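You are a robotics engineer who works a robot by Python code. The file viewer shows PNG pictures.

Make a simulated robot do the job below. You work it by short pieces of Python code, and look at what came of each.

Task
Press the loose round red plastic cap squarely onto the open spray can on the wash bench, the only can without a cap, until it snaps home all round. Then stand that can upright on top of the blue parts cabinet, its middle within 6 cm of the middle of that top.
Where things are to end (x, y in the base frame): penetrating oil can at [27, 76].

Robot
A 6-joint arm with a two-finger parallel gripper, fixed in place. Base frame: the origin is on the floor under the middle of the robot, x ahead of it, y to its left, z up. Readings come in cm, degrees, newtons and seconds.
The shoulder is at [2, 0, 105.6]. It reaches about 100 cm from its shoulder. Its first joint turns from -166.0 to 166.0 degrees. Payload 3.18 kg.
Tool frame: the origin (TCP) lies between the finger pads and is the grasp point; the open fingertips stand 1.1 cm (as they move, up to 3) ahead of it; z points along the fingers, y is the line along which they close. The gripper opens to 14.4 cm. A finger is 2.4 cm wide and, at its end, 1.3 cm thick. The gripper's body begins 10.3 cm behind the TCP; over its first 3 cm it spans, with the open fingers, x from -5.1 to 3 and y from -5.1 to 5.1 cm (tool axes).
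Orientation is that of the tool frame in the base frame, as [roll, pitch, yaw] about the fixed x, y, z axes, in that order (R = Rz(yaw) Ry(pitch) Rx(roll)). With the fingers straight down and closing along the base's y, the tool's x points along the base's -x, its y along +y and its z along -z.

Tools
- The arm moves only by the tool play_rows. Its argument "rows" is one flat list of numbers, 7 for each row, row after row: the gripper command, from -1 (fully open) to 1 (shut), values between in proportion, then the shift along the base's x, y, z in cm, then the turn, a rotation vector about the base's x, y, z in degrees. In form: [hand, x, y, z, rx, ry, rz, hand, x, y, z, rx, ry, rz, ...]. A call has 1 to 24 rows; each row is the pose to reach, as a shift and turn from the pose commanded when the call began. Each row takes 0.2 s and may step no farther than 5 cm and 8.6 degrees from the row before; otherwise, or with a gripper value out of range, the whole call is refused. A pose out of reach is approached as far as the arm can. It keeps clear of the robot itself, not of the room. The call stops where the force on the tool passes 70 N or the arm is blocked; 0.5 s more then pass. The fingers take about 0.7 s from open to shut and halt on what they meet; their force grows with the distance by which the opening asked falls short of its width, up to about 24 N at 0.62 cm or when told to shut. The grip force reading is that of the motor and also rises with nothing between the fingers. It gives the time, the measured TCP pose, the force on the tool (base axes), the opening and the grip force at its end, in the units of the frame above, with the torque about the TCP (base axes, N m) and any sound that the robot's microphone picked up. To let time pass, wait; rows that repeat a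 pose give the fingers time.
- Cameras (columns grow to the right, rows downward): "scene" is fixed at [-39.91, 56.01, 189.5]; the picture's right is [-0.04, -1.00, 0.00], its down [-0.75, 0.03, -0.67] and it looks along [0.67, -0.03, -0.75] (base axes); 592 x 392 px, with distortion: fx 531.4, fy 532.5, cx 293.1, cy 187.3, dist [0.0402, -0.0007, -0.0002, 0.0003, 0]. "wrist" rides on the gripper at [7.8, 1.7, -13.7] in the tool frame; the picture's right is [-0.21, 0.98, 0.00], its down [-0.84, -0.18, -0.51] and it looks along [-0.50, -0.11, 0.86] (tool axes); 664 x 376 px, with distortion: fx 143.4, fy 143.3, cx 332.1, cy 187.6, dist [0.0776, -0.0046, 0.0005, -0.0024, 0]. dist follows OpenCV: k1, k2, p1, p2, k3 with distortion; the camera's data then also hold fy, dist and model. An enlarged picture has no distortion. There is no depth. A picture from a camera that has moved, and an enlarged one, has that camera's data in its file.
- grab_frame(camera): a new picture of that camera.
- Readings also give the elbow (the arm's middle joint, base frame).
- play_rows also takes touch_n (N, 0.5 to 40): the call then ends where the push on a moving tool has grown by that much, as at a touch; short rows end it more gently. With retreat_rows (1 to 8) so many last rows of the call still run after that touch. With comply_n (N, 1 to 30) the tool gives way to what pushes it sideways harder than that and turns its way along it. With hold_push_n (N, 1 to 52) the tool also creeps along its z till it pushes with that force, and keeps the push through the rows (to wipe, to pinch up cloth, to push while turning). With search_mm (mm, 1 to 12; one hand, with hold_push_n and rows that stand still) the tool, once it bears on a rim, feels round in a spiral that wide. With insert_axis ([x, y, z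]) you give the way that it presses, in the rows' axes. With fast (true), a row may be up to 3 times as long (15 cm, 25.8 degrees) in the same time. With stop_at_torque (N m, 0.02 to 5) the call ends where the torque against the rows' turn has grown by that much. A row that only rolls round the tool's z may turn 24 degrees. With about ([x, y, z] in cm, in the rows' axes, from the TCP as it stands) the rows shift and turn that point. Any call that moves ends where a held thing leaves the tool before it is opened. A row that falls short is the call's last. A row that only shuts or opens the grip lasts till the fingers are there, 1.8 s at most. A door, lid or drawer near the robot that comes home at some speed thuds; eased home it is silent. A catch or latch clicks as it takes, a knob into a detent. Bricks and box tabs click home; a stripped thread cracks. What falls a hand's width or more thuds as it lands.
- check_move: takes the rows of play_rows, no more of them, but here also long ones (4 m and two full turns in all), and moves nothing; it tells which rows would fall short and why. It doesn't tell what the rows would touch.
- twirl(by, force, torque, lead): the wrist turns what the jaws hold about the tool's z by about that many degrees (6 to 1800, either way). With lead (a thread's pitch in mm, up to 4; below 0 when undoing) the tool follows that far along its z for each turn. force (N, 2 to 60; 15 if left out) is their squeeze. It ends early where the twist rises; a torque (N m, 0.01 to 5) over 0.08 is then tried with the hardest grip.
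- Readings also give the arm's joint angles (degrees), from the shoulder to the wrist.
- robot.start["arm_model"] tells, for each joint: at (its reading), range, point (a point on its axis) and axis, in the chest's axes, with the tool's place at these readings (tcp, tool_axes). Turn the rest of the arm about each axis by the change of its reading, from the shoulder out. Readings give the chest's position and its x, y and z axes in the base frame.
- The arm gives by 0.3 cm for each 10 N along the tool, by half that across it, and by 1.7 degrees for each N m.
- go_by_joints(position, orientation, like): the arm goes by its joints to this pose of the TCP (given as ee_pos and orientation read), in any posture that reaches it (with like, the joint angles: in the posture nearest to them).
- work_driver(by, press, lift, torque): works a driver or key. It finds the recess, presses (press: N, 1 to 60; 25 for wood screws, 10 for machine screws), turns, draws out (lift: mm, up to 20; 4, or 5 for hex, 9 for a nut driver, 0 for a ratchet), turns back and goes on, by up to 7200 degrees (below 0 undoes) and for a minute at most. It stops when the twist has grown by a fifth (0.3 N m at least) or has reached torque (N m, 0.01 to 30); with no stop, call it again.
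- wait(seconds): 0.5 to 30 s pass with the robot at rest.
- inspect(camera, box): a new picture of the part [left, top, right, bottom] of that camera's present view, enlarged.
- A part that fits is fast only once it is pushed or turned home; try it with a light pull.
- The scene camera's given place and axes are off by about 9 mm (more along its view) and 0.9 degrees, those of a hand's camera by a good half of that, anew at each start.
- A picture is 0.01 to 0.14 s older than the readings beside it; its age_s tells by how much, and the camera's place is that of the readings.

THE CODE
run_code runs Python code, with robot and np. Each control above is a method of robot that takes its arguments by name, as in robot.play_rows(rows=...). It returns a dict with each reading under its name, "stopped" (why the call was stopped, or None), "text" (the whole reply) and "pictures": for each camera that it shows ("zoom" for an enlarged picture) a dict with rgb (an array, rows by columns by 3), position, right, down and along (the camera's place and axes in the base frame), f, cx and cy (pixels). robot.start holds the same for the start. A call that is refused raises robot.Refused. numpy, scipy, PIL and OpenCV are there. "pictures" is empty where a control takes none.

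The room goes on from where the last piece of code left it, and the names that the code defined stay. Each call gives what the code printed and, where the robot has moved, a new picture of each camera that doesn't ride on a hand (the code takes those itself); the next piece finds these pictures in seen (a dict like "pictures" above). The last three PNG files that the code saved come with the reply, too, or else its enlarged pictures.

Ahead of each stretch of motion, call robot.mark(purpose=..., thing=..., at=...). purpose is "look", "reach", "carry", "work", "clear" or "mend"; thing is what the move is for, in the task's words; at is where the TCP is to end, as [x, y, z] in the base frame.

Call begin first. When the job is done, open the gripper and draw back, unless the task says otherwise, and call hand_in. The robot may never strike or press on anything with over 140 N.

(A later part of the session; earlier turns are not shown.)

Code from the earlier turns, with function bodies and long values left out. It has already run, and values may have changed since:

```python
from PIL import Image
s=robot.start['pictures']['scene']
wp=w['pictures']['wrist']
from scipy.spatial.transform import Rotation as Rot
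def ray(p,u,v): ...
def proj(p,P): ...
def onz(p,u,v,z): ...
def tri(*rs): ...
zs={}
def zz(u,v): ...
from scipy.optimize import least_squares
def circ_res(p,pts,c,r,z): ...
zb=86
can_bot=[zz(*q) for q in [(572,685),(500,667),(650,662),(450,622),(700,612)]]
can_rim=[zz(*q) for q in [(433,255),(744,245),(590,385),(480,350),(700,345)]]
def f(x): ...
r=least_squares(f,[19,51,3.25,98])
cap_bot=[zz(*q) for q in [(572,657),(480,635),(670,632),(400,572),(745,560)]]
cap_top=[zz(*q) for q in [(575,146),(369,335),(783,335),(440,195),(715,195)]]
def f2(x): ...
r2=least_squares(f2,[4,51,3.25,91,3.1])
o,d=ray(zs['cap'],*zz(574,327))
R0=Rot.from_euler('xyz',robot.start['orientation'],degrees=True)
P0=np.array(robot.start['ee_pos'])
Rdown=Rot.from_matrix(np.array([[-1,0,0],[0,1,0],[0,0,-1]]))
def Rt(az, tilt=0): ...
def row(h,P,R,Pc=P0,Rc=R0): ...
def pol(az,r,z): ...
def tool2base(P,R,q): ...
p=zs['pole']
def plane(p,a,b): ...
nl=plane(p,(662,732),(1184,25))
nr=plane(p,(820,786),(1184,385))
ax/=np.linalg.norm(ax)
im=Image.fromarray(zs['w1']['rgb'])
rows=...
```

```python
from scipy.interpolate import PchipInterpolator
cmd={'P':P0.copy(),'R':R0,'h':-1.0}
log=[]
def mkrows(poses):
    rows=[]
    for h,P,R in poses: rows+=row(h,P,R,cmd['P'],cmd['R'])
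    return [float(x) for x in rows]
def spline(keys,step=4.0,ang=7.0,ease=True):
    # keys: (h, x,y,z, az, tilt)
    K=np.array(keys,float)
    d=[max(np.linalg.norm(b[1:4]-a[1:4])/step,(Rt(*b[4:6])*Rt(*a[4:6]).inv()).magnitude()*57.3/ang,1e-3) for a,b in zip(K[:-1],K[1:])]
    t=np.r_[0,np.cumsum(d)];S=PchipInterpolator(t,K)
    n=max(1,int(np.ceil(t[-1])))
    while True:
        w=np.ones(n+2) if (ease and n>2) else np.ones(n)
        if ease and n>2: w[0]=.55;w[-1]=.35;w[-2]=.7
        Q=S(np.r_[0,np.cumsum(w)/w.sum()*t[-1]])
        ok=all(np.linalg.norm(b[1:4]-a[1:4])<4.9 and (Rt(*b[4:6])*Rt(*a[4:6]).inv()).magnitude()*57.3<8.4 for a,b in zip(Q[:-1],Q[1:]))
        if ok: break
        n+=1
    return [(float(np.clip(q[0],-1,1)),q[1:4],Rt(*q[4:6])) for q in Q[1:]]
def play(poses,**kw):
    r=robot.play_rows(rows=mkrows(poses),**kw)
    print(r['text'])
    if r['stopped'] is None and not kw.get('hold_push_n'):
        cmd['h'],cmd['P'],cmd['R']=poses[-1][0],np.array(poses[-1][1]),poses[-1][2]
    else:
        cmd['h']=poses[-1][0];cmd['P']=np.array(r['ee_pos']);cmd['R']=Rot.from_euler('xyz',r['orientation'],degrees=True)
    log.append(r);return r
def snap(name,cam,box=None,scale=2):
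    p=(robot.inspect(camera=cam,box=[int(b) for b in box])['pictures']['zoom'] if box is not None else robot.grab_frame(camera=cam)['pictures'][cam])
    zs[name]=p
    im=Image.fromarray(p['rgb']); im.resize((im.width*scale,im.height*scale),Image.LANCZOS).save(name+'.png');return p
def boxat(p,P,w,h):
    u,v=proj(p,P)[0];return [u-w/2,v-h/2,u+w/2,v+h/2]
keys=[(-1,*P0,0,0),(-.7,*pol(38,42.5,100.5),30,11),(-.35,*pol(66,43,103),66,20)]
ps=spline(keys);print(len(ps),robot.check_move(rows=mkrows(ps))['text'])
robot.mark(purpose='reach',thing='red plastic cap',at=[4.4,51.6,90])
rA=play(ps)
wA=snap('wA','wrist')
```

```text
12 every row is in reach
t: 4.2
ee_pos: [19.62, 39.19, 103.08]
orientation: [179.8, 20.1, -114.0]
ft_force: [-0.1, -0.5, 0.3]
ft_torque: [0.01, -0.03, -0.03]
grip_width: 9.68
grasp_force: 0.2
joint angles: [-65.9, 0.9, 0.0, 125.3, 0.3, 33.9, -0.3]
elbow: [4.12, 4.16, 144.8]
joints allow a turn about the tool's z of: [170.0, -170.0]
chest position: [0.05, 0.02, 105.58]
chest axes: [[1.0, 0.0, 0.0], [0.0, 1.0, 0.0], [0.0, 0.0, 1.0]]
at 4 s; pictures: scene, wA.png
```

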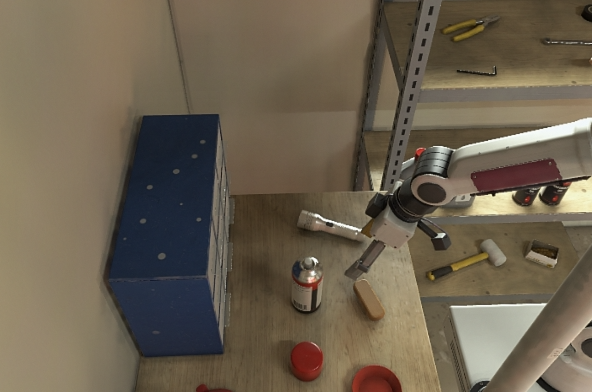

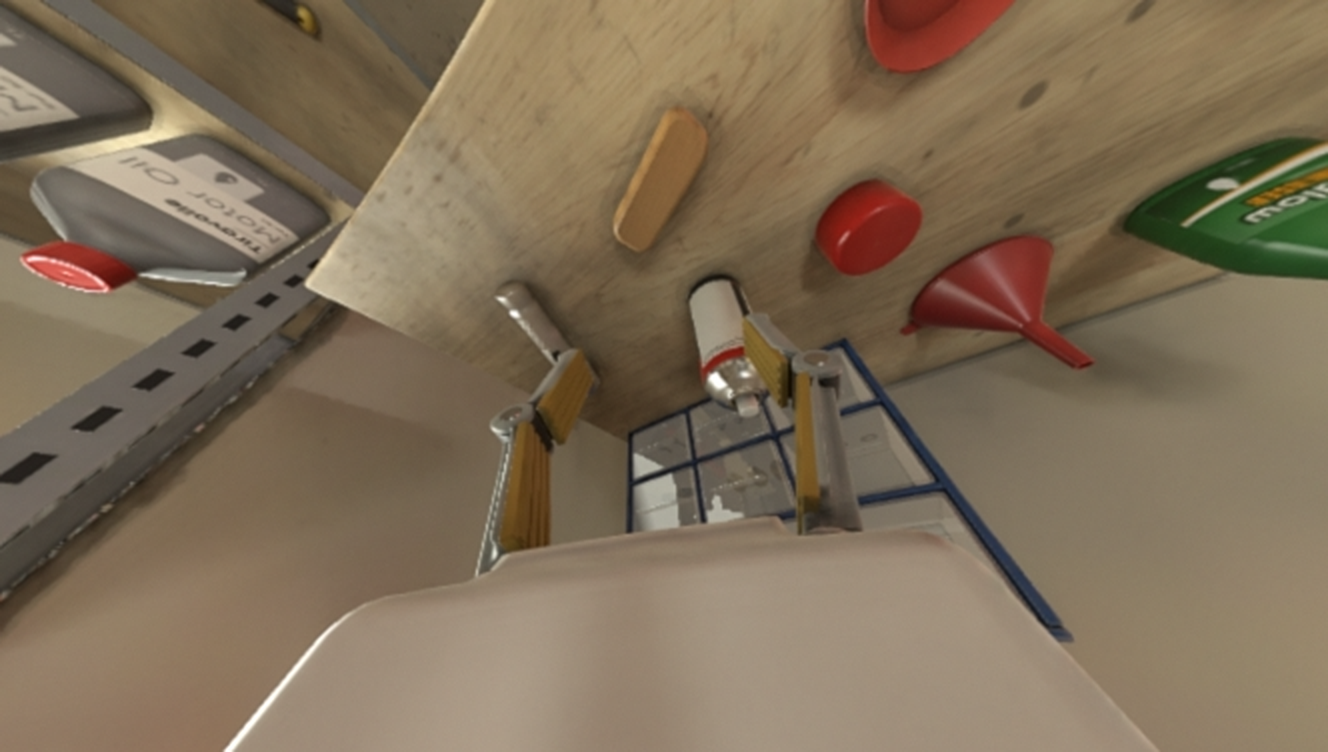

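```python
snap('A_can','wrist',[320,125,420,215]);snap('A_cap','wrist',[395,80,475,145])
snap('A_g','scene',[320,180,460,290])
for n in('A_can','A_cap','A_g'):print({k:v for k,v in zs[n].items() if k!='rgb'})
```

```text
{'position': array([ 13.22,  28.94, 113.22]), 'right': array([-0.8138,  0.5765,  0.0722]), 'down': array([0.4164, 0.4921, 0.7645]), 'along': array([ 0.4052,  0.6523, -0.6406]), 'f': 606.1, 'cx': 175.9, 'cy': 261.0, 'age_s': 0.023}
{'position': array([ 13.22,  28.94, 113.22]), 'right': array([-0.8138,  0.5765,  0.0722]), 'down': array([0.4164, 0.4921, 0.7645]), 'along': array([ 0.4052,  0.6523, -0.6406]), 'f': 861.2, 'cx': -252.9, 'cy': 617.2, 'age_s': 0.023}
{'position': array([-39.91,  56.01, 189.5 ]), 'right': array([-0.0406, -0.9992,  0.    ]), 'down': array([-0.7458,  0.0303, -0.6655]), 'along': array([ 0.665 , -0.027 , -0.7464]), 'f': 1902.4, 'cx': -49.6, 'cy': 26.0, 'age_s': 0.03}
at 4 s; pictures: A_can.png, A_cap.png, A_g.png
```

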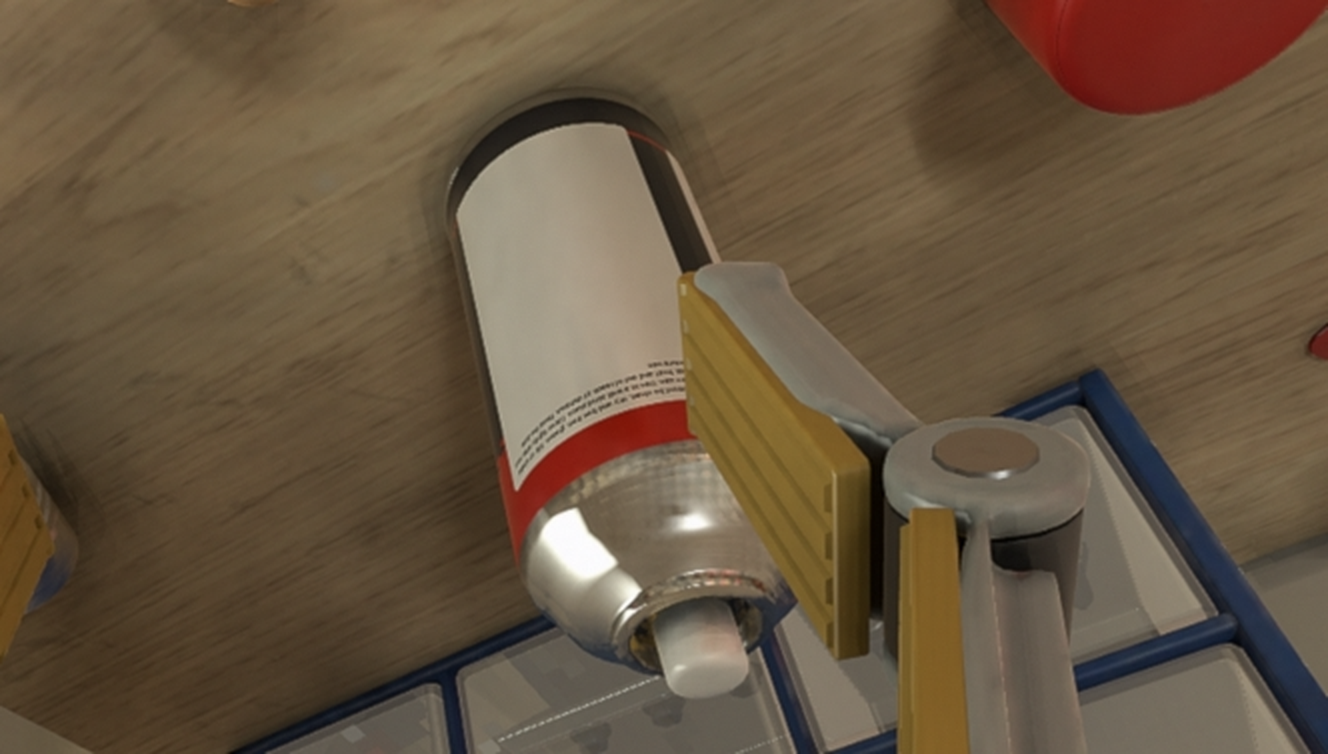

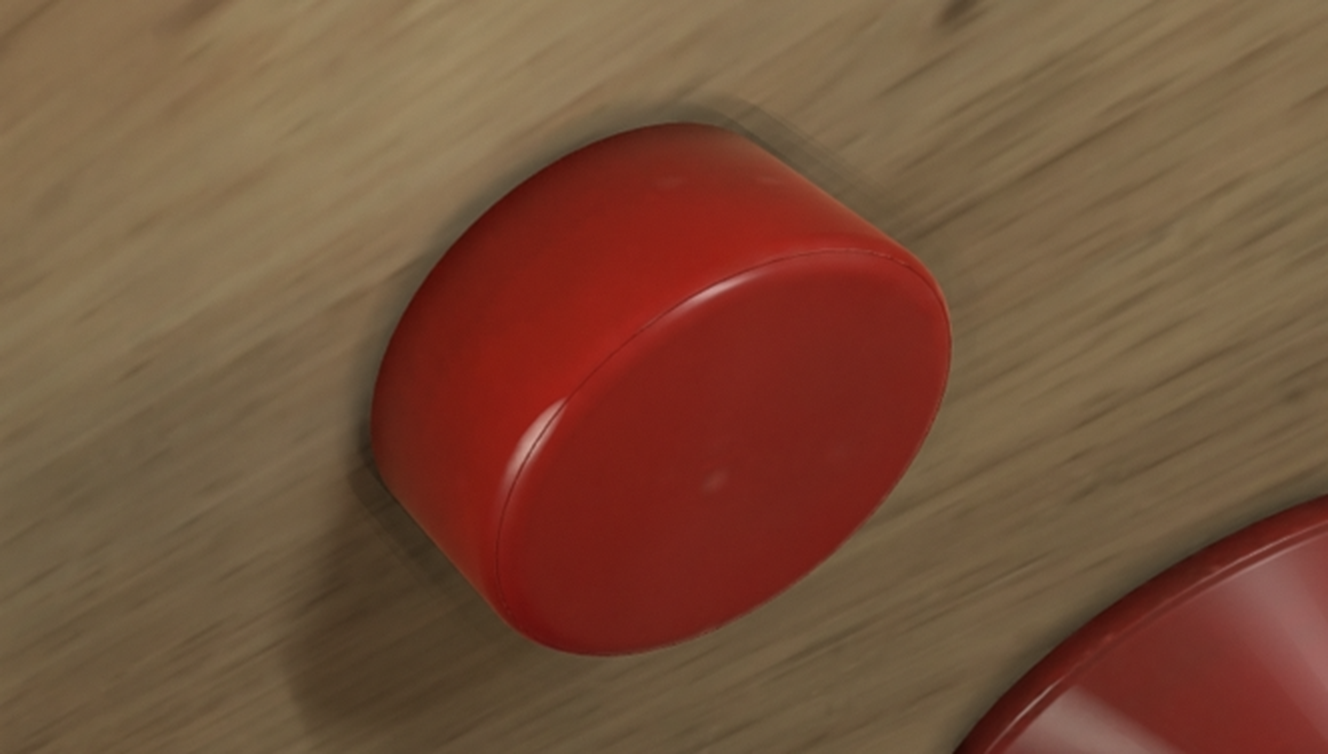

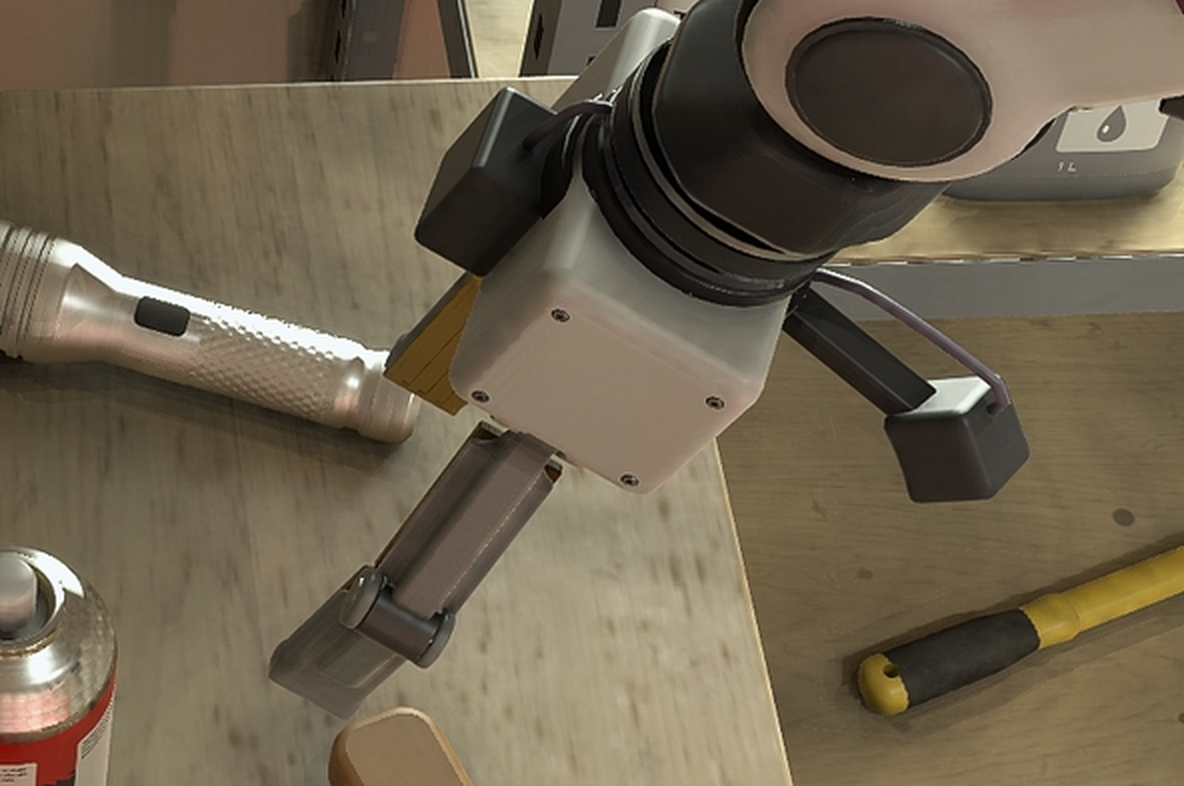

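```python
print('cap',tri(ray(zs['cap'],*zz(574,327)),ray(zs['A_cap'],*zz(714,481))))
print('nozzle',tri(ray(zs['can'],*zz(592,155)),ray(zs['A_can'],*zz(707,675))))
def pose(r): return np.array(r['ee_pos']),Rot.from_euler('xyz',r['orientation'],degrees=True)
PA,RA=pose(rA)
def corr(p,x,hand=None):
    q=dict(p)
    if hand is None:
        dR=Rot.from_rotvec(x[3:6],degrees=True);q['position']=p['position']+x[:3]
    else:
        dR=Rot.from_rotvec(hand[1].apply(x[9:12]),degrees=True);q['position']=p['position']+hand[1].apply(x[6:9])
    for k in('right','down','along'):q[k]=dR.apply(p[k])
    return q
hands={'f0L':(P0,R0),'f0R':(P0,R0),'wp':(P0,R0),'wA':(PA,RA),'A_can':(PA,RA),'A_cap':(PA,RA)}
zs['wp']=wp;zs['s']=s
names=['zb','capx','capy','capr','caph','canx','cany','canr','rimh','nozh','tip0','tipA','padw','gap','bcx','bcy','cabx','caby']
init=dict(zb=86,capx=4.4,capy=51.6,capr=3.2,caph=4.6,canx=18.8,cany=50.8,canr=3.2,rimh=12.3,nozh=15.7,tip0=1.1,tipA=2.4,padw=1.15,gap=0,bcx=50,bcy=25,cabx=8,caby=68)
pts=[];circs=[]
def tp(hand,w,sx,sy,tip): return lambda v:hand[0]+hand[1].apply([sx*v['padw'],sy*(w/2+v['gap']),v[tip]])
H0=(P0,R0);HA=(PA,RA)
pts+=[('cap',(574,327),lambda v:[v['capx'],v['capy'],v['zb']+v['caph']],.03),('A_cap',(714,481),lambda v:[v['capx'],v['capy'],v['zb']+v['caph']],.03),
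('can',(592,155),lambda v:[v['canx'],v['cany'],v['zb']+v['nozh']],.05),('A_can',(707,675),lambda v:[v['canx'],v['cany'],v['zb']+v['nozh']],.05),
('f0L',(803,125),tp(H0,14.37,1,-1,'tip0'),.05),('f0L',(846,208),tp(H0,14.37,-1,-1,'tip0'),.05),
('f0R',(494,96),tp(H0,14.37,1,1,'tip0'),.05),('f0R',(493,197),tp(H0,14.37,-1,1,'tip0'),.05),
('g0',(790,701),tp(H0,14.37,1,-1,'tip0'),.08),('g0',(766,645),tp(H0,14.37,-1,-1,'tip0'),.08),('g0',(312,714),tp(H0,14.37,1,1,'tip0'),.08),
('A_can',(679,277),tp(HA,9.68,1,1,'tipA'),.05),('A_can',(689,432),tp(HA,9.68,-1,1,'tipA'),.05),
('A_g',(385,376),tp(HA,9.68,-1,-1,'tipA'),.08),('A_g',(455,415),tp(HA,9.68,1,-1,'tipA'),.08),
('s',(793,381),lambda v:[v['bcx'],v['bcy'],v['zb']],.3),('wA',(306,286),lambda v:[v['bcx'],v['bcy'],v['zb']],.4),
('cab',(698,738),lambda v:[v['cabx'],v['caby'],v['zb']],.2),('A_can',(1099,368),lambda v:[v['cabx'],v['caby'],v['zb']],.2)]
capb=lambda v:(v['capx'],v['capy'],v['capr'],v['zb']); canb=lambda v:(v['canx'],v['cany'],v['canr'],v['zb']); canr=lambda v:(v['canx'],v['cany'],v['canr'],v['zb']+v['rimh'])
circs+=[('cap',[(572,657),(480,635),(670,632),(400,572),(745,560)],capb),('A_cap',[(680,123),(560,160),(450,248),(385,360),(372,420)],capb),
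('can',[(572,685),(500,667),(650,662),(450,622),(700,612)],canb),('A_can',[(575,91),(500,115),(450,180),(640,108)],canb),
('can',[(433,255),(744,245),(590,385),(480,350),(700,345)],canr),('A_can',[(523,545),(570,483),(630,452),(690,440)],canr)]
def resid(x,verbose=False):
    v=dict(zip(names,x[12:]));out=list(x[:3]/.6)+list(x[3:6]/.55)+list(x[6:9]/.33)+list(x[9:12]/.33)
    out+=[(v['tip0']-1.1)/.15,(v['padw']-1.17)/.06,v['gap']/.1]
    C={n:corr(zs[n],x,hands.get(n)) for n in set([a[0] for a in pts+circs])}
    for n,uv,fn,sg in pts:
        X=np.array(fn(v));dep=(X-C[n]['position'])@C[n]['along']
        e=(proj(C[n],X)[0]-zz(*uv))*dep/C[n]['f'];out+=list(e/sg)
        if verbose:print(n,uv,e.round(2))
    for n,uvs,fn in circs:
        cx,cy,r_,z=fn(v);e=np.array(circ_res(C[n],[zz(*q) for q in uvs],np.array([cx,cy]),r_,z));out+=list(e/.07)
        if verbose:print(n,e.round(2))
    return np.array(out)
def solve(verbose=True):
    global X,V
    sol=least_squares(resid,np.r_[np.zeros(12),[init[n] for n in names]],loss='soft_l1');X=sol.x
    sd=np.sqrt(np.diag(np.linalg.pinv(sol.jac.T@sol.jac)));V=dict(zip(names,X[12:]))
    resid(X,verbose);print(X[:12].round(2));print({n:(round(float(a),2),round(float(b),2)) for n,a,b in zip(names,X[12:],sd[12:])})
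solve()
```

```text
cap (array([ 4.48767171, 51.19142049, 89.45094278]), [np.float64(0.5767605393750697), np.float64(0.5767605393750639)])
nozzle (array([ 18.98523796,  50.59158303, 100.68345303]), [np.float64(0.4798372947199486), np.float64(0.47983729471995845)])
cap (574, 327) [-0.    0.01]
A_cap (714, 481) [ 0.02 -0.  ]
can (592, 155) [-0.01  0.05]
A_can (707, 675) [-0.    0.03]
f0L (803, 125) [ 0.02 -0.02]
f0L (846, 208) [0.01 0.02]
f0R (494, 96) [ 0.04 -0.01]
f0R (493, 197) [ 0.03 -0.02]
g0 (790, 701) [-0.02  0.03]
g0 (766, 645) [ 0.03 -0.03]
g0 (312, 714) [0.01 0.03]
A_can (679, 277) [-0.07  0.04]
A_can (689, 432) [-0.04 -0.02]
A_g (385, 376) [-0.01 -0.07]
A_g (455, 415) [ 0.   -0.05]
s (793, 381) [-0.12  0.08]
wA (306, 286) [-0.13  0.02]
cab (698, 738) [0.   0.03]
A_can (1099, 368) [-0.02  0.01]
cap [ 0.03 -0.    0.03  0.01 -0.01]
A_cap [ 0.03  0.01  0.01 -0.07 -0.07]
can [ 0.02  0.02 -0.05  0.   -0.03]
A_can [-0.01  0.03  0.02 -0.03]
can [-0.03  0.04  0.01  0.07 -0.  ]
A_can [-0.07 -0.02  0.02 -0.  ]
[-0.04  0.24 -0.06 -0.42  0.39 -0.   -0.2   0.08  0.09  0.07 -0.19 -0.09]
{'zb': (84.89, 0.27), 'capx': (4.14, 0.1), 'capy': (51.05, 0.13), 'capr': (3.29, 0.05), 'caph': (4.47, 0.12), 'canx': (18.49, 0.07), 'cany': (50.25, 0.11), 'canr': (3.2, 0.04), 'rimh': (12.54, 0.13), 'nozh': (15.93, 0.15), 'tip0': (1.04, 0.15), 'tipA': (2.49, 0.18), 'padw': (1.17, 0.02), 'gap': (0.07, 0.04), 'bcx': (49.93, 0.4), 'bcy': (24.99, 0.23), 'cabx': (7.19, 0.18), 'caby': (67.9, 0.27)}
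at 4 s; pictures: none, as the robot has not moved
```

```python
azc=np.degrees(np.arctan2(V['capy'],V['capx']-2));rc=np.hypot(V['capy'],V['capx']-2);print(azc,rc)
cw=corr(wA,X,HA);print('funnel',onz(cw,*zz(1000,238),85),onz(cw,*zz(912,312),85),'bowl',onz(cw,*zz(905,70),89))
keys=[(-.35,*cmd['P'],66,20),(-.35,*pol(80,44.5,100),80,20),(-.35,*pol(azc,rc-2.0,93.8),azc,20)]
ps=spline(keys,step=3.5);print(len(ps),robot.check_move(rows=mkrows(ps))['text'])
robot.mark(purpose='reach',thing='red plastic cap',at=[4.1,50.7,88.7])
rB=play(ps);HB=pose(rB)
wB=snap('wB','wrist');hands['wB']=HB
snap('B_cap','wrist',[255,110,435,230]);hands['B_cap']=HB
snap('B_g','scene',[255,290,375,392])
snap('B_can','wrist',[110,130,270,300]);hands['B_can']=HB
```

```text
87.59618273191724 51.09330038712029
funnel [-7.19349859 62.28494129 85.        ] [-0.14562562 68.09159308 85.        ] bowl [ 1.99609321 40.45799367 89.        ]
9 every row is in reach
t: 6.5
ee_pos: [3.86, 49.02, 93.77]
orientation: [179.9, 20.1, -92.5]
ft_force: [0.3, -1.1, 0.2]
ft_torque: [0.0, -0.04, 0.01]
grip_width: 9.68
grasp_force: 0.0
joint angles: [-87.7, 17.3, 0.0, 122.6, 0.1, 20.0, 0.1]
elbow: [2.59, 15.4, 142.25]
joints allow a turn about the tool's z of: [170.0, -170.0]
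chest position: [0.05, 0.02, 105.58]
chest axes: [[1.0, 0.0, 0.0], [0.0, 1.0, 0.0], [0.0, 0.0, 1.0]]
at 6 s; pictures: scene, B_cap.png, B_g.png, B_can.png
```

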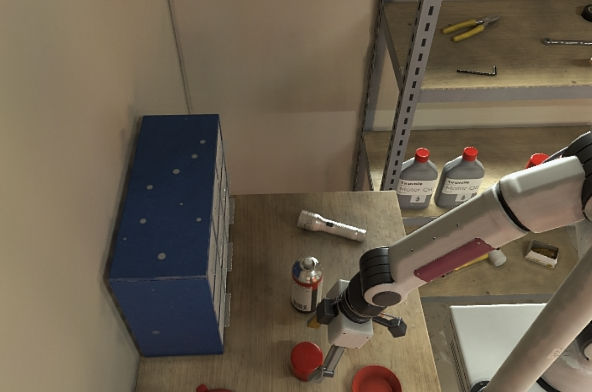

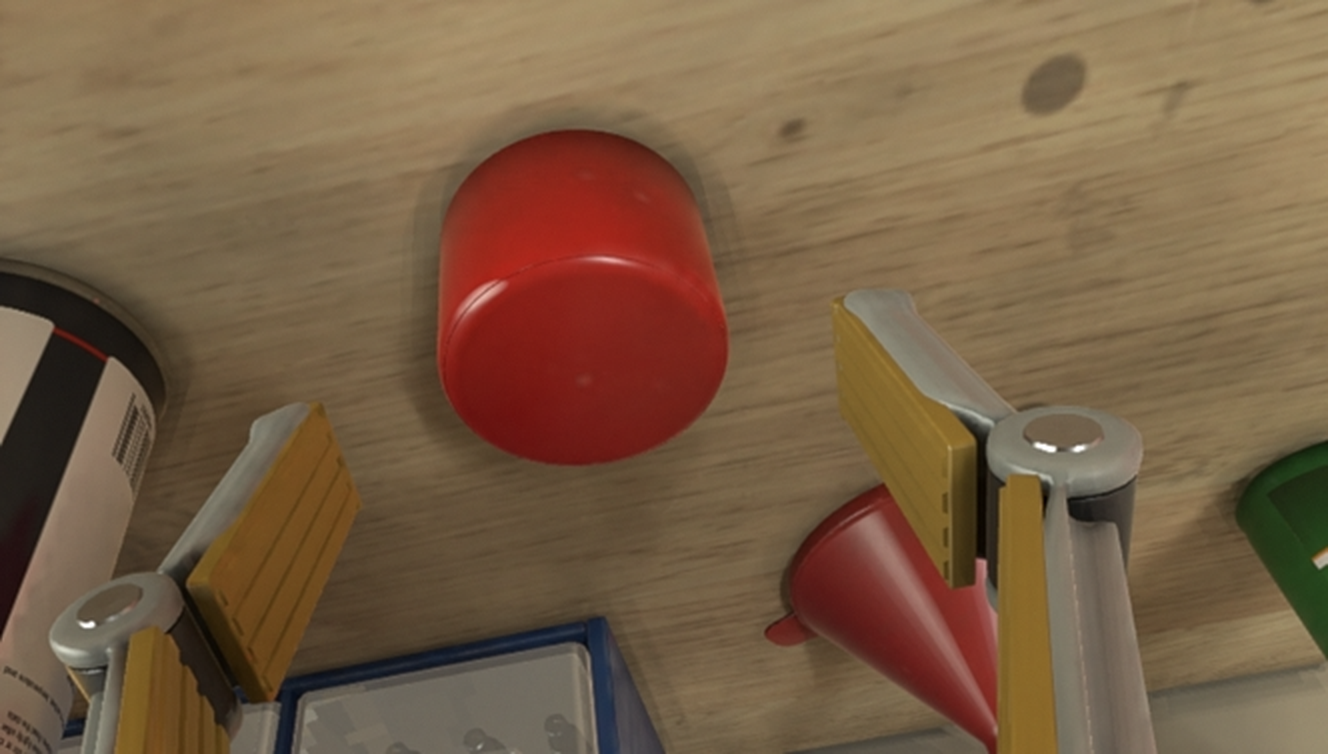

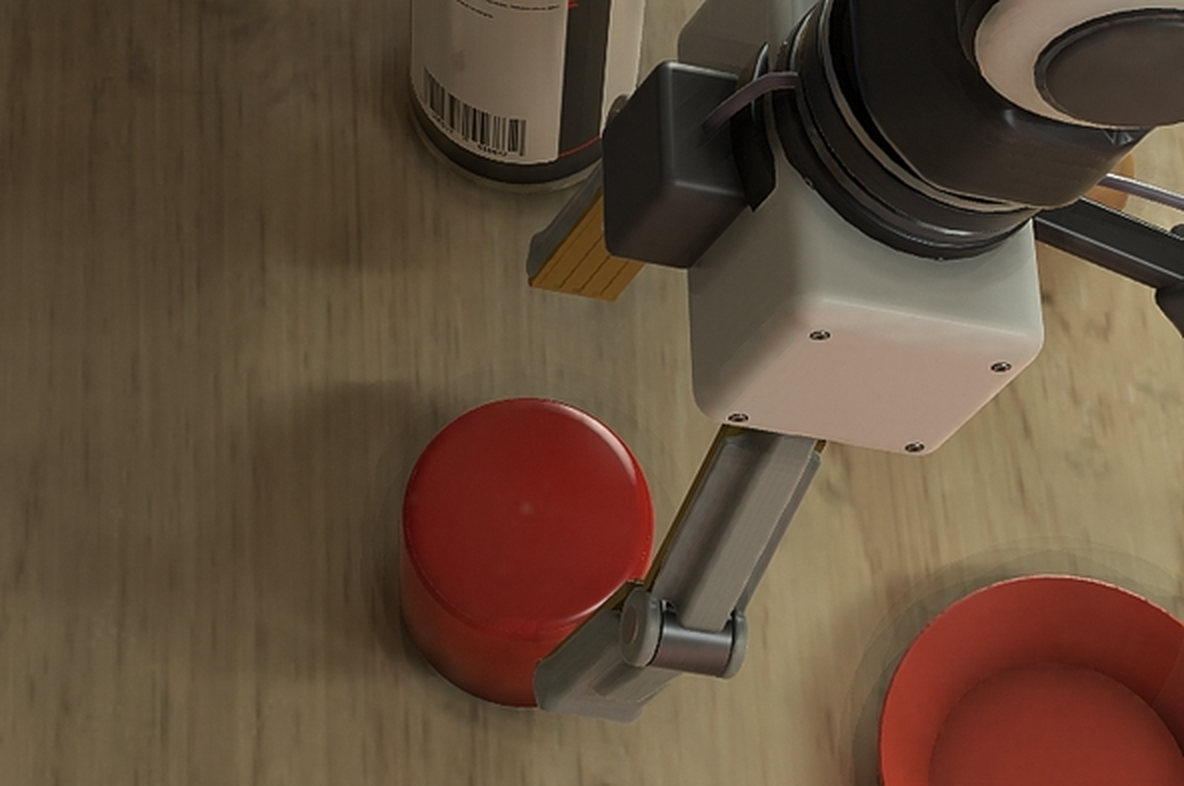

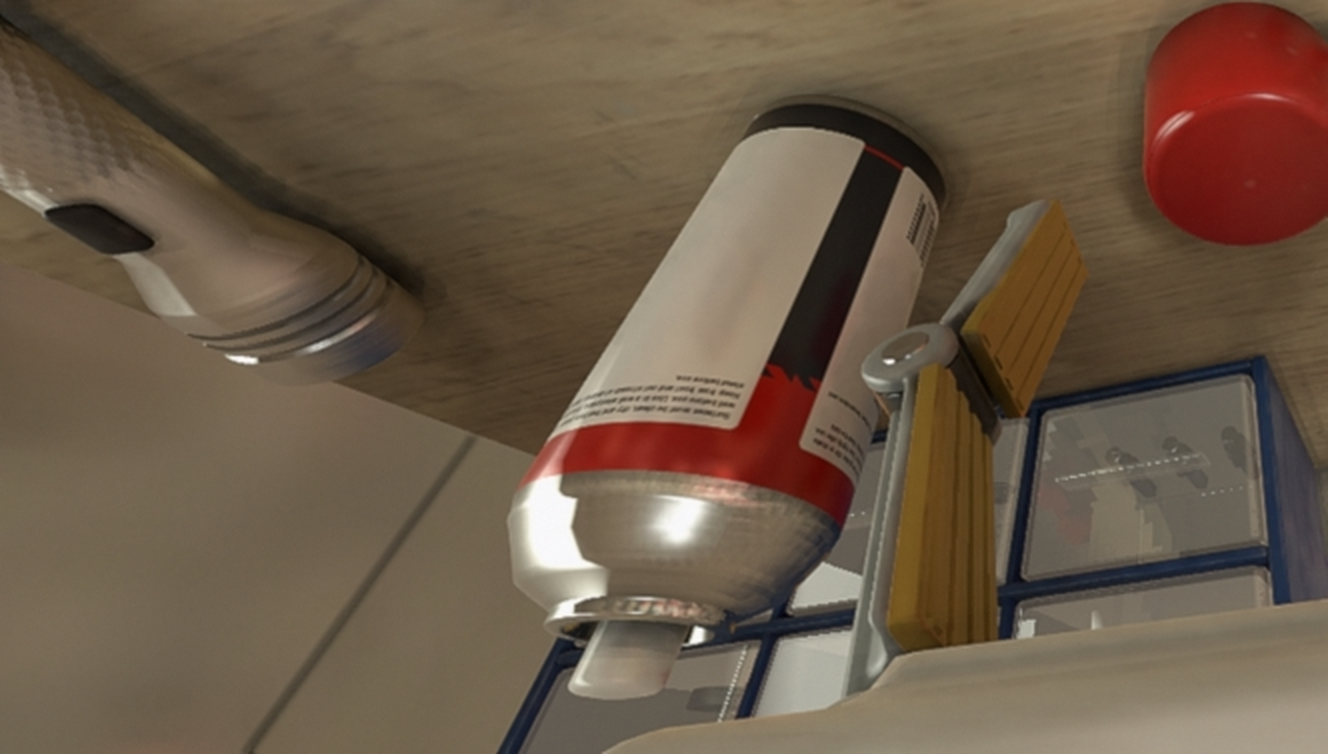

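```python
capt=lambda v:[v['capx'],v['capy'],v['zb']+v['caph']]
noz=lambda v:[v['canx'],v['cany'],v['zb']+v['nozh']]
pts+=[('B_cap',(584,380),capt,.03),('B_g',(527,508),capt,.03),('B_can',(617,686),noz,.07),
('B_cap',(833,301),tp(HB,9.68,1,1,'tipA'),.05),('B_cap',(840,416),tp(HB,9.68,-1,1,'tipA'),.05),
('B_cap',(322,404),tp(HB,9.68,1,-1,'tipA'),.05),('B_cap',(361,503),tp(HB,9.68,-1,-1,'tipA'),.05),
('B_g',(531,287),tp(HB,9.68,-1,-1,'tipA'),.06),('B_g',(615,301),tp(HB,9.68,1,-1,'tipA'),.06),
('B_cap',(605,617),lambda v:[v['cabx'],v['caby'],v['zb']],.2)]
circs+=[('B_cap',[(578,130),(500,152),(655,152),(455,195),(690,190)],capb),('B_can',[(825,95),(770,104),(900,122),(940,165)],canb),
('B_can',[(520,487),(640,470),(740,481),(815,506)],canr)]
solve()
```

```text
cap (574, 327) [-0.01  0.01]
A_cap (714, 481) [0.06 0.01]
can (592, 155) [-0.    0.05]
A_can (707, 675) [0.02 0.02]
f0L (803, 125) [0.05 0.07]
f0L (846, 208) [0.04 0.08]
f0R (494, 96) [-0.02  0.01]
f0R (493, 197) [-0.02 -0.03]
g0 (790, 701) [-0.03  0.02]
g0 (766, 645) [ 0.03 -0.03]
g0 (312, 714) [-0.02  0.02]
A_can (679, 277) [-0.09  0.11]
A_can (689, 432) [-0.05  0.03]
A_g (385, 376) [ 0.01 -0.13]
A_g (455, 415) [ 0.02 -0.12]
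s (793, 381) [-0.07  0.16]
wA (306, 286) [-0.17  0.19]
cab (698, 738) [-0.11  0.07]
A_can (1099, 368) [-0.04 -0.03]
B_cap (584, 380) [ 0.01 -0.02]
B_g (527, 508) [-0.01  0.  ]
B_can (617, 686) [0. 0.]
B_cap (833, 301) [ 0.07 -0.09]
B_cap (840, 416) [ 0.11 -0.11]
B_cap (322, 404) [-0.04 -0.06]
B_cap (361, 503) [-0.01 -0.02]
B_g (531, 287) [0. 0.]
B_g (615, 301) [0.02 0.03]
B_cap (605, 617) [-0.07 -0.14]
cap [0.04 0.01 0.04 0.03 0.03]
A_cap [ 0.05  0.02  0.01 -0.06 -0.04]
can [ 0.01  0.03 -0.07  0.01 -0.06]
A_can [-0.    0.01 -0.03 -0.  ]
can [-0.02  0.02  0.    0.07 -0.02]
A_can [-0.06  0.01  0.04  0.01]
B_cap [-0.04 -0.09  0.01 -0.08  0.02]
B_can [ 0.06 -0.02  0.04 -0.01]
B_can [-0.   -0.02  0.02 -0.04]
[-0.15  0.1  -0.   -0.36  0.36  0.02 -0.09  0.07  0.04 -0.17 -0.31  0.12]
{'zb': (84.95, 0.17), 'capx': (4.03, 0.03), 'capy': (51.06, 0.07), 'capr': (3.24, 0.04), 'caph': (4.58, 0.09), 'canx': (18.44, 0.05), 'cany': (50.24, 0.07), 'canr': (3.21, 0.03), 'rimh': (12.54, 0.07), 'nozh': (15.92, 0.08), 'tip0': (1.05, 0.14), 'tipA': (2.41, 0.16), 'padw': (1.17, 0.02), 'gap': (0.09, 0.03), 'bcx': (49.76, 0.39), 'bcy': (24.98, 0.21), 'cabx': (7.09, 0.13), 'caby': (68.01, 0.21)}
at 6 s; pictures: none, as the robot has not moved
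```

```python
azc=np.degrees(np.arctan2(V['capy'],V['capx']-2));rc=np.hypot(V['capy'],V['capx']-2)
G=pol(azc,rc-0.4,88.75)+[0.08,0,0];Rg=Rt(azc,20)
a=cmd['P']
ps=[(-.35,a+(G-a)*.35,Rg),(-.3,a+(G-a)*.7,Rg),(-.22,a+(G-a)*.92,Rg),(-.15,G,Rg),(-.15,G,Rg),(1,G,Rg)]
robot.mark(purpose='reach',thing='red plastic cap',at=[float(x) for x in G])
rC=play(ps);HC=pose(rC)
snap('C_cap','wrist',[255,130,435,250]);hands['C_cap']=HC
snap('C_g','scene',[265,310,355,392])
```

```text
t: 8.8
ee_pos: [3.85, 50.59, 88.67]
orientation: [179.9, 19.8, -92.4]
ft_force: [0.1, 0.1, -0.4]
mean force: [0.08, -0.01, 0.21]
ft_torque: [-0.01, 0.02, -0.05]
grip_width: 6.61
grasp_force: 23.8
joint angles: [-87.9, 24.8, 0.0, 121.9, -0.1, 13.4, 0.4]
elbow: [2.26, 20.01, 139.5]
joints allow a turn about the tool's z of: [170.0, -170.0]
chest position: [0.05, 0.02, 105.58]
chest axes: [[1.0, 0.0, 0.0], [0.0, 1.0, 0.0], [0.0, 0.0, 1.0]]
at 9 s; pictures: scene, C_cap.png, C_g.png
```

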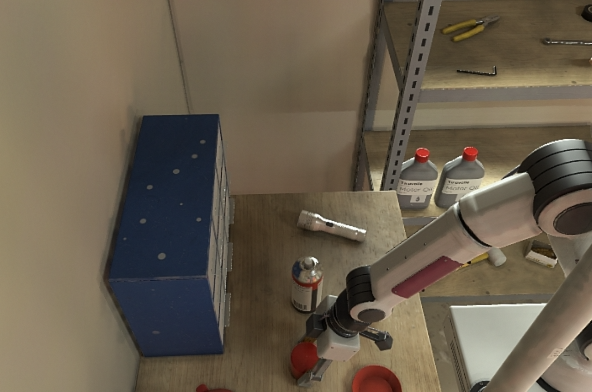

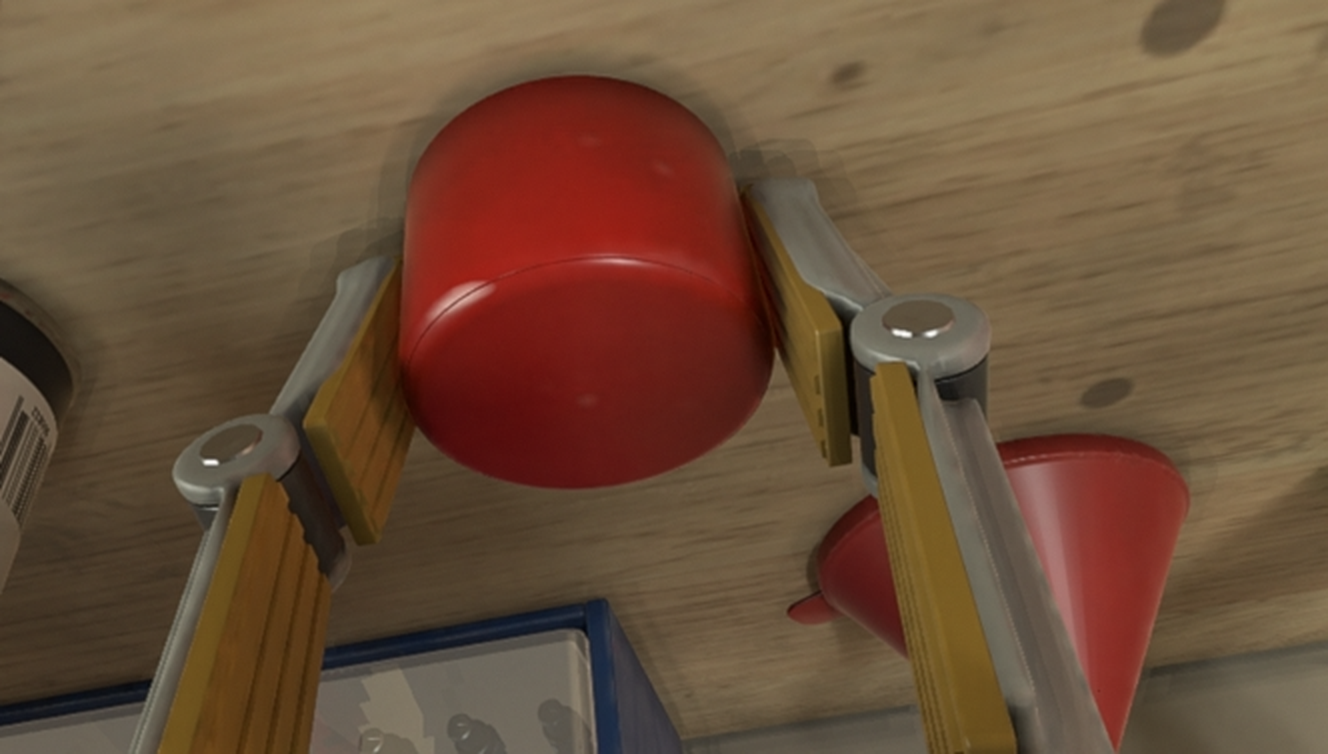

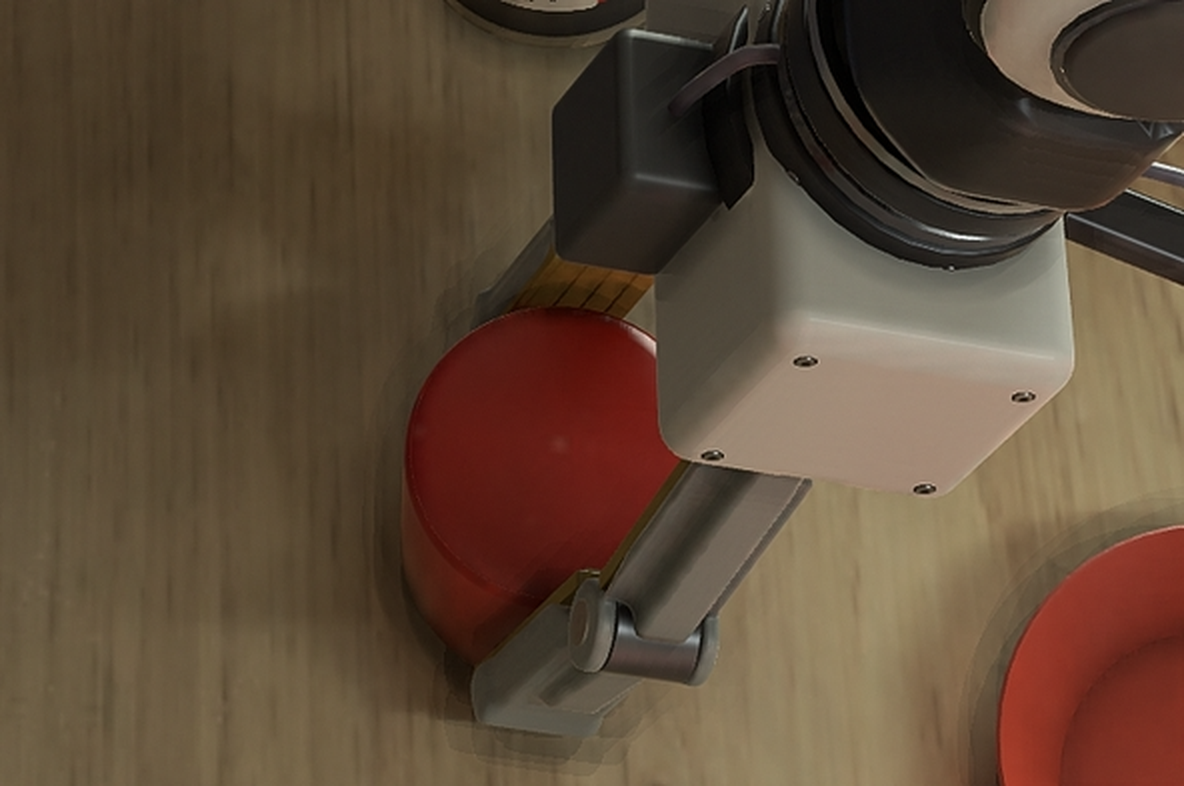

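```python
def cc(n): return corr(zs[n],X,hands.get(n))
ct,e=tri(ray(cc('C_g'),*zz(559,443)),ray(cc('C_cap'),*zz(587,401)));print(ct,e,ct-HC[0])
azk=np.degrees(np.arctan2(V['cany'],V['canx']-2));rk=np.hypot(V['cany'],V['canx']-2);print(azk,rk)
Hv=pol(azk,rk-0.45,106.0)
keys=[(1,*cmd['P'],azc,20),(1,*pol(azc-0.5,rc-.4,97),azc-0.5,20),(1,*pol(azc-4,rc-.2,105),azc-4,20),(1,*pol(azk+5,rk-.7,107),azk+5,20),(1,*Hv,azk,20)]
ps=spline(keys,step=3.5);print(len(ps),robot.check_move(rows=mkrows(ps))['text'])
print(min(np.hypot(P[0]-V['canx'],P[1]-V['cany']) for h,P,R in ps if P[2]<105.5))
robot.mark(purpose='carry',thing='red plastic cap',at=[float(x) for x in Hv])
rD=play(ps);HD=pose(rD)
snap('D_cap','wrist',[255,130,435,250]);hands['D_cap']=HD
snap('D_can','wrist',[245,80,425,200]);hands['D_can']=HD
snap('D_g','scene',[255,215,365,325])
```

```text
[ 3.98817478 51.05831226 89.465346  ] [np.float64(0.014860858233972008), np.float64(0.014860858233973765)] [0.13817478 0.46831226 0.795346  ]
71.88346409162976 52.85806174906597
11 every row is in reach
11.191529903290242
t: 11.5
ee_pos: [18.36, 49.73, 106.02]
orientation: [179.6, 19.9, -107.9]
ft_force: [0.1, 0.7, 0.0]
ft_torque: [0.03, 0.01, -0.01]
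grip_width: 6.61
grasp_force: 23.7
joint angles: [-71.7, 11.7, 0.0, 106.4, 0.6, 42.0, -0.7]
elbow: [5.74, 11.01, 143.26]
joints allow a turn about the tool's z of: [170.0, -170.0]
chest position: [0.05, 0.02, 105.58]
chest axes: [[1.0, 0.0, 0.0], [0.0, 1.0, 0.0], [0.0, 0.0, 1.0]]
at 12 s; pictures: scene, D_cap.png, D_can.png, D_g.png
```

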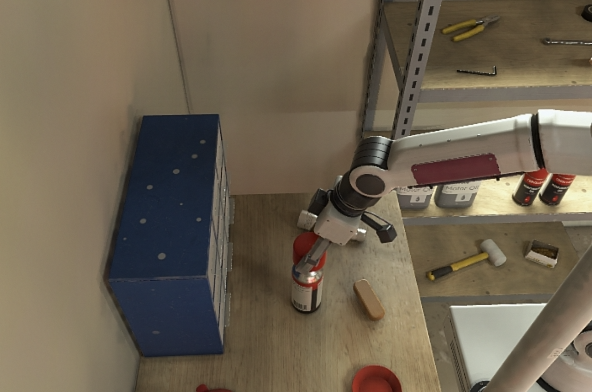

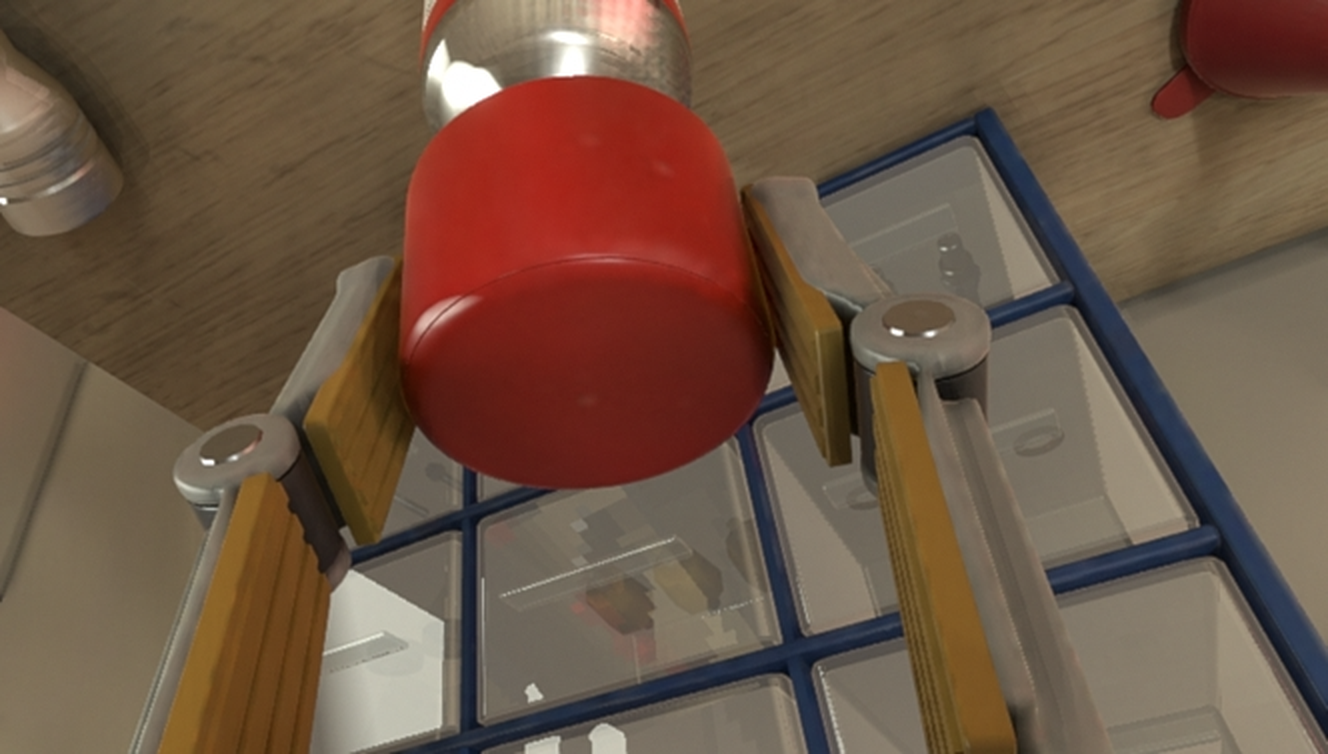

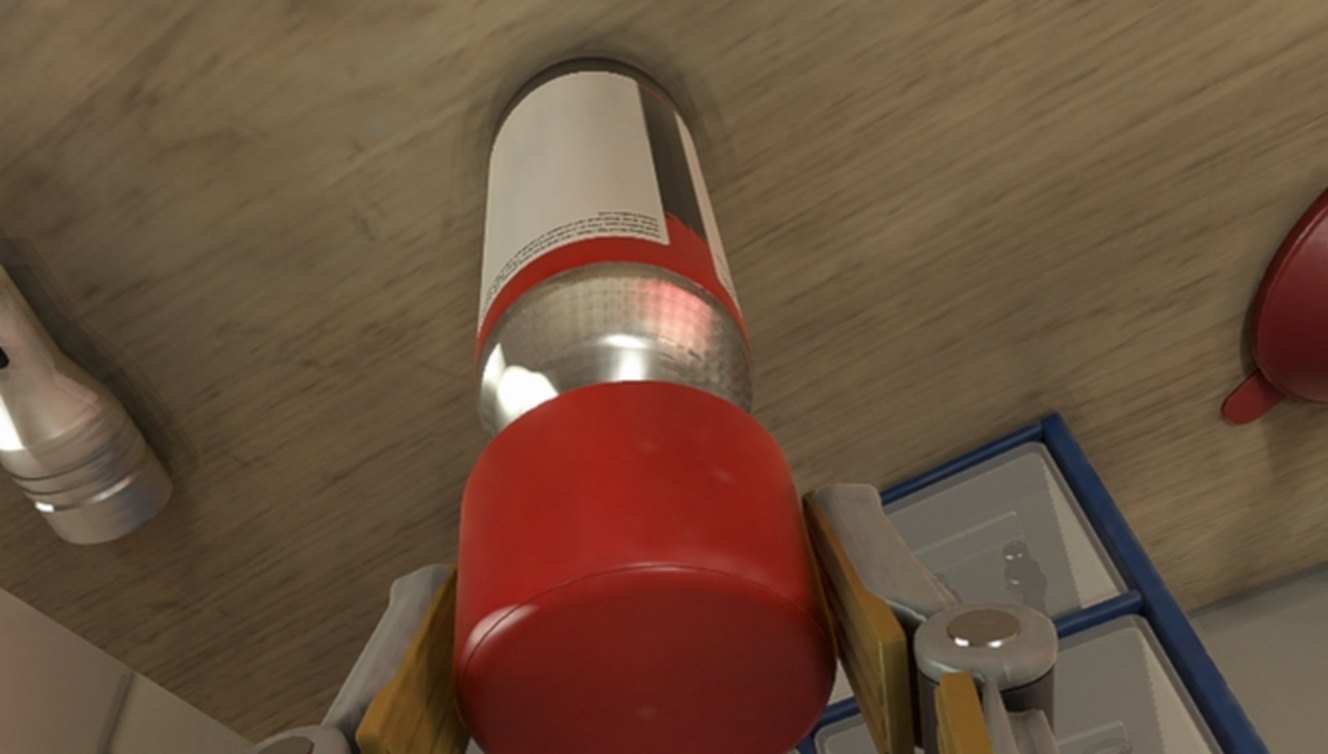

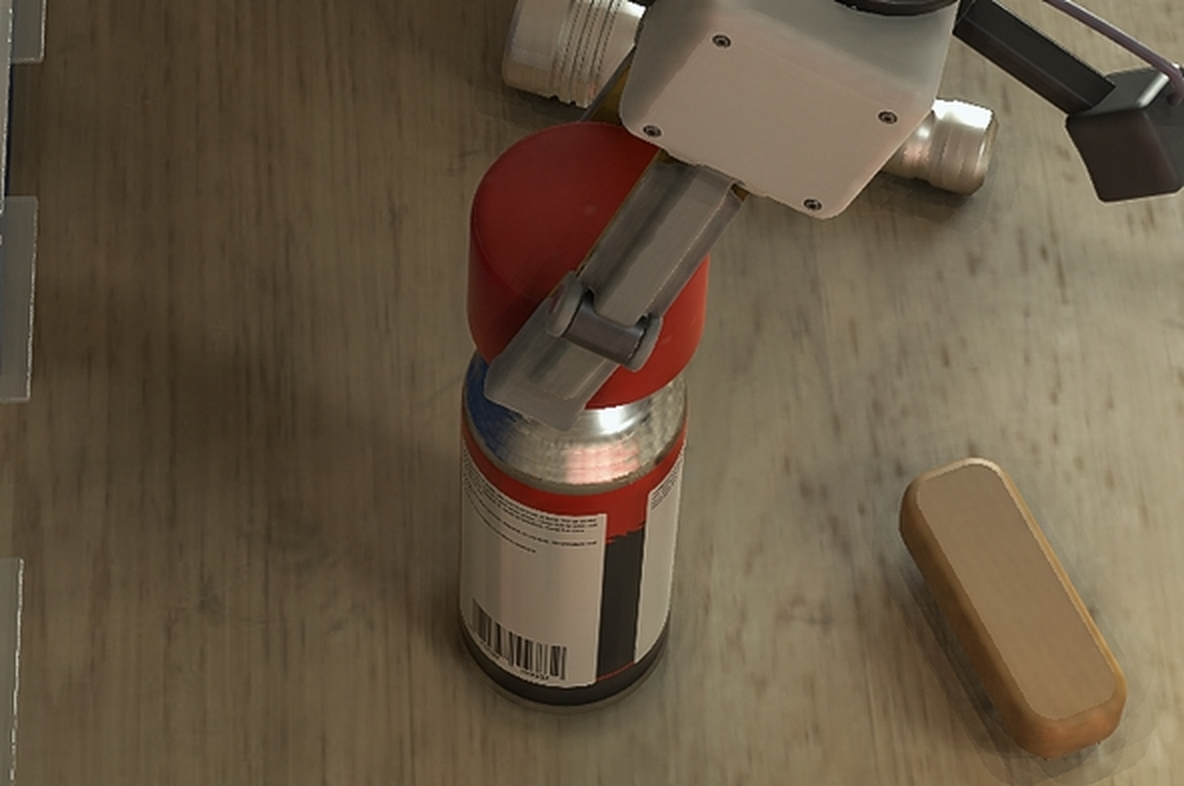

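```python
circs+=[('D_can',[(477,362),(520,296),(620,262),(700,286),(748,348)],canr),('D_can',[(590,57),(530,78),(660,80)],canb)]
solve(False)
ct,e=tri(ray(cc('D_g'),*zz(590,210)),ray(cc('D_cap'),*zz(587,401)));print('cap top',ct,e,ct-HD[0])
print('offset to can',ct[:2]-[V['canx'],V['cany']])
# can rim and cap lower edge in the same wrist picture
rim=[zz(*q) for q in [(477,362),(520,296),(620,262),(700,286),(748,348)]]
low=[zz(*q) for q in [(470,472),(520,418),(575,390),(635,380),(700,391),(760,425),(788,470)]]
a=least_squares(lambda x:circ_res(cc('D_can'),rim,x[:2],x[2],V['zb']+V['rimh']),[18,50,3.2]);print('rim',a.x,a.fun.round(2))
b=least_squares(lambda x:circ_res(cc('D_can'),low,x[:2],x[2],ct[2]-V['caph']),[18,50,3.2]);print('cap low',b.x,b.fun.round(2))
lowS=[zz(*q) for q in [(469,310),(480,352),(600,408),(650,393),(690,357),(704,315)]]
b=least_squares(lambda x:circ_res(cc('D_g'),lowS,x[:2],x[2],ct[2]-V['caph']),[18,50,3.2]);print('cap low scene',b.x,b.fun.round(2))
rimS=[zz(*q) for q in [(462,400),(688,395),(577,494),(500,470),(655,468)]]
b=least_squares(lambda x:circ_res(cc('D_g'),rimS,x[:2],x[2],V['zb']+V['rimh']),[18,50,3.2]);print('rim scene',b.x,b.fun.round(2))
```

```text
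[-0.16  0.09 -0.09 -0.37  0.34  0.03 -0.09  0.06  0.02 -0.19 -0.32  0.09]
{'zb': (85.04, 0.17), 'capx': (4.03, 0.03), 'capy': (51.03, 0.08), 'capr': (3.25, 0.04), 'caph': (4.53, 0.09), 'canx': (18.41, 0.04), 'cany': (50.21, 0.07), 'canr': (3.22, 0.03), 'rimh': (12.5, 0.06), 'nozh': (15.86, 0.07), 'tip0': (1.03, 0.15), 'tipA': (2.36, 0.17), 'padw': (1.17, 0.02), 'gap': (0.08, 0.03), 'bcx': (49.69, 0.39), 'bcy': (25.0, 0.21), 'cabx': (7.08, 0.13), 'caby': (67.95, 0.2)}
cap top [ 18.37552179  50.04872931 106.62553492] [np.float64(0.008393645283514405), np.float64(0.008393645283514274)] [0.01552179 0.31872931 0.60553492]
offset to can [-0.03251938 -0.16384458]
rim [18.35884697 50.09619655  3.18230636] [ 0. -0.  0.  0. -0.]
cap low [18.29744369 50.00284663  3.25854265] [ 0.02 -0.03 -0.    0.02 -0.    0.01 -0.01]
cap low scene [18.31925144 50.0283571   3.21768145] [-0.02  0.02  0.01 -0.02 -0.01  0.02]
rim scene [18.39843979 50.20185427  3.20118322] [-0.01  0.   -0.02  0.02  0.01]
at 12 s; pictures: none, as the robot has not moved
```

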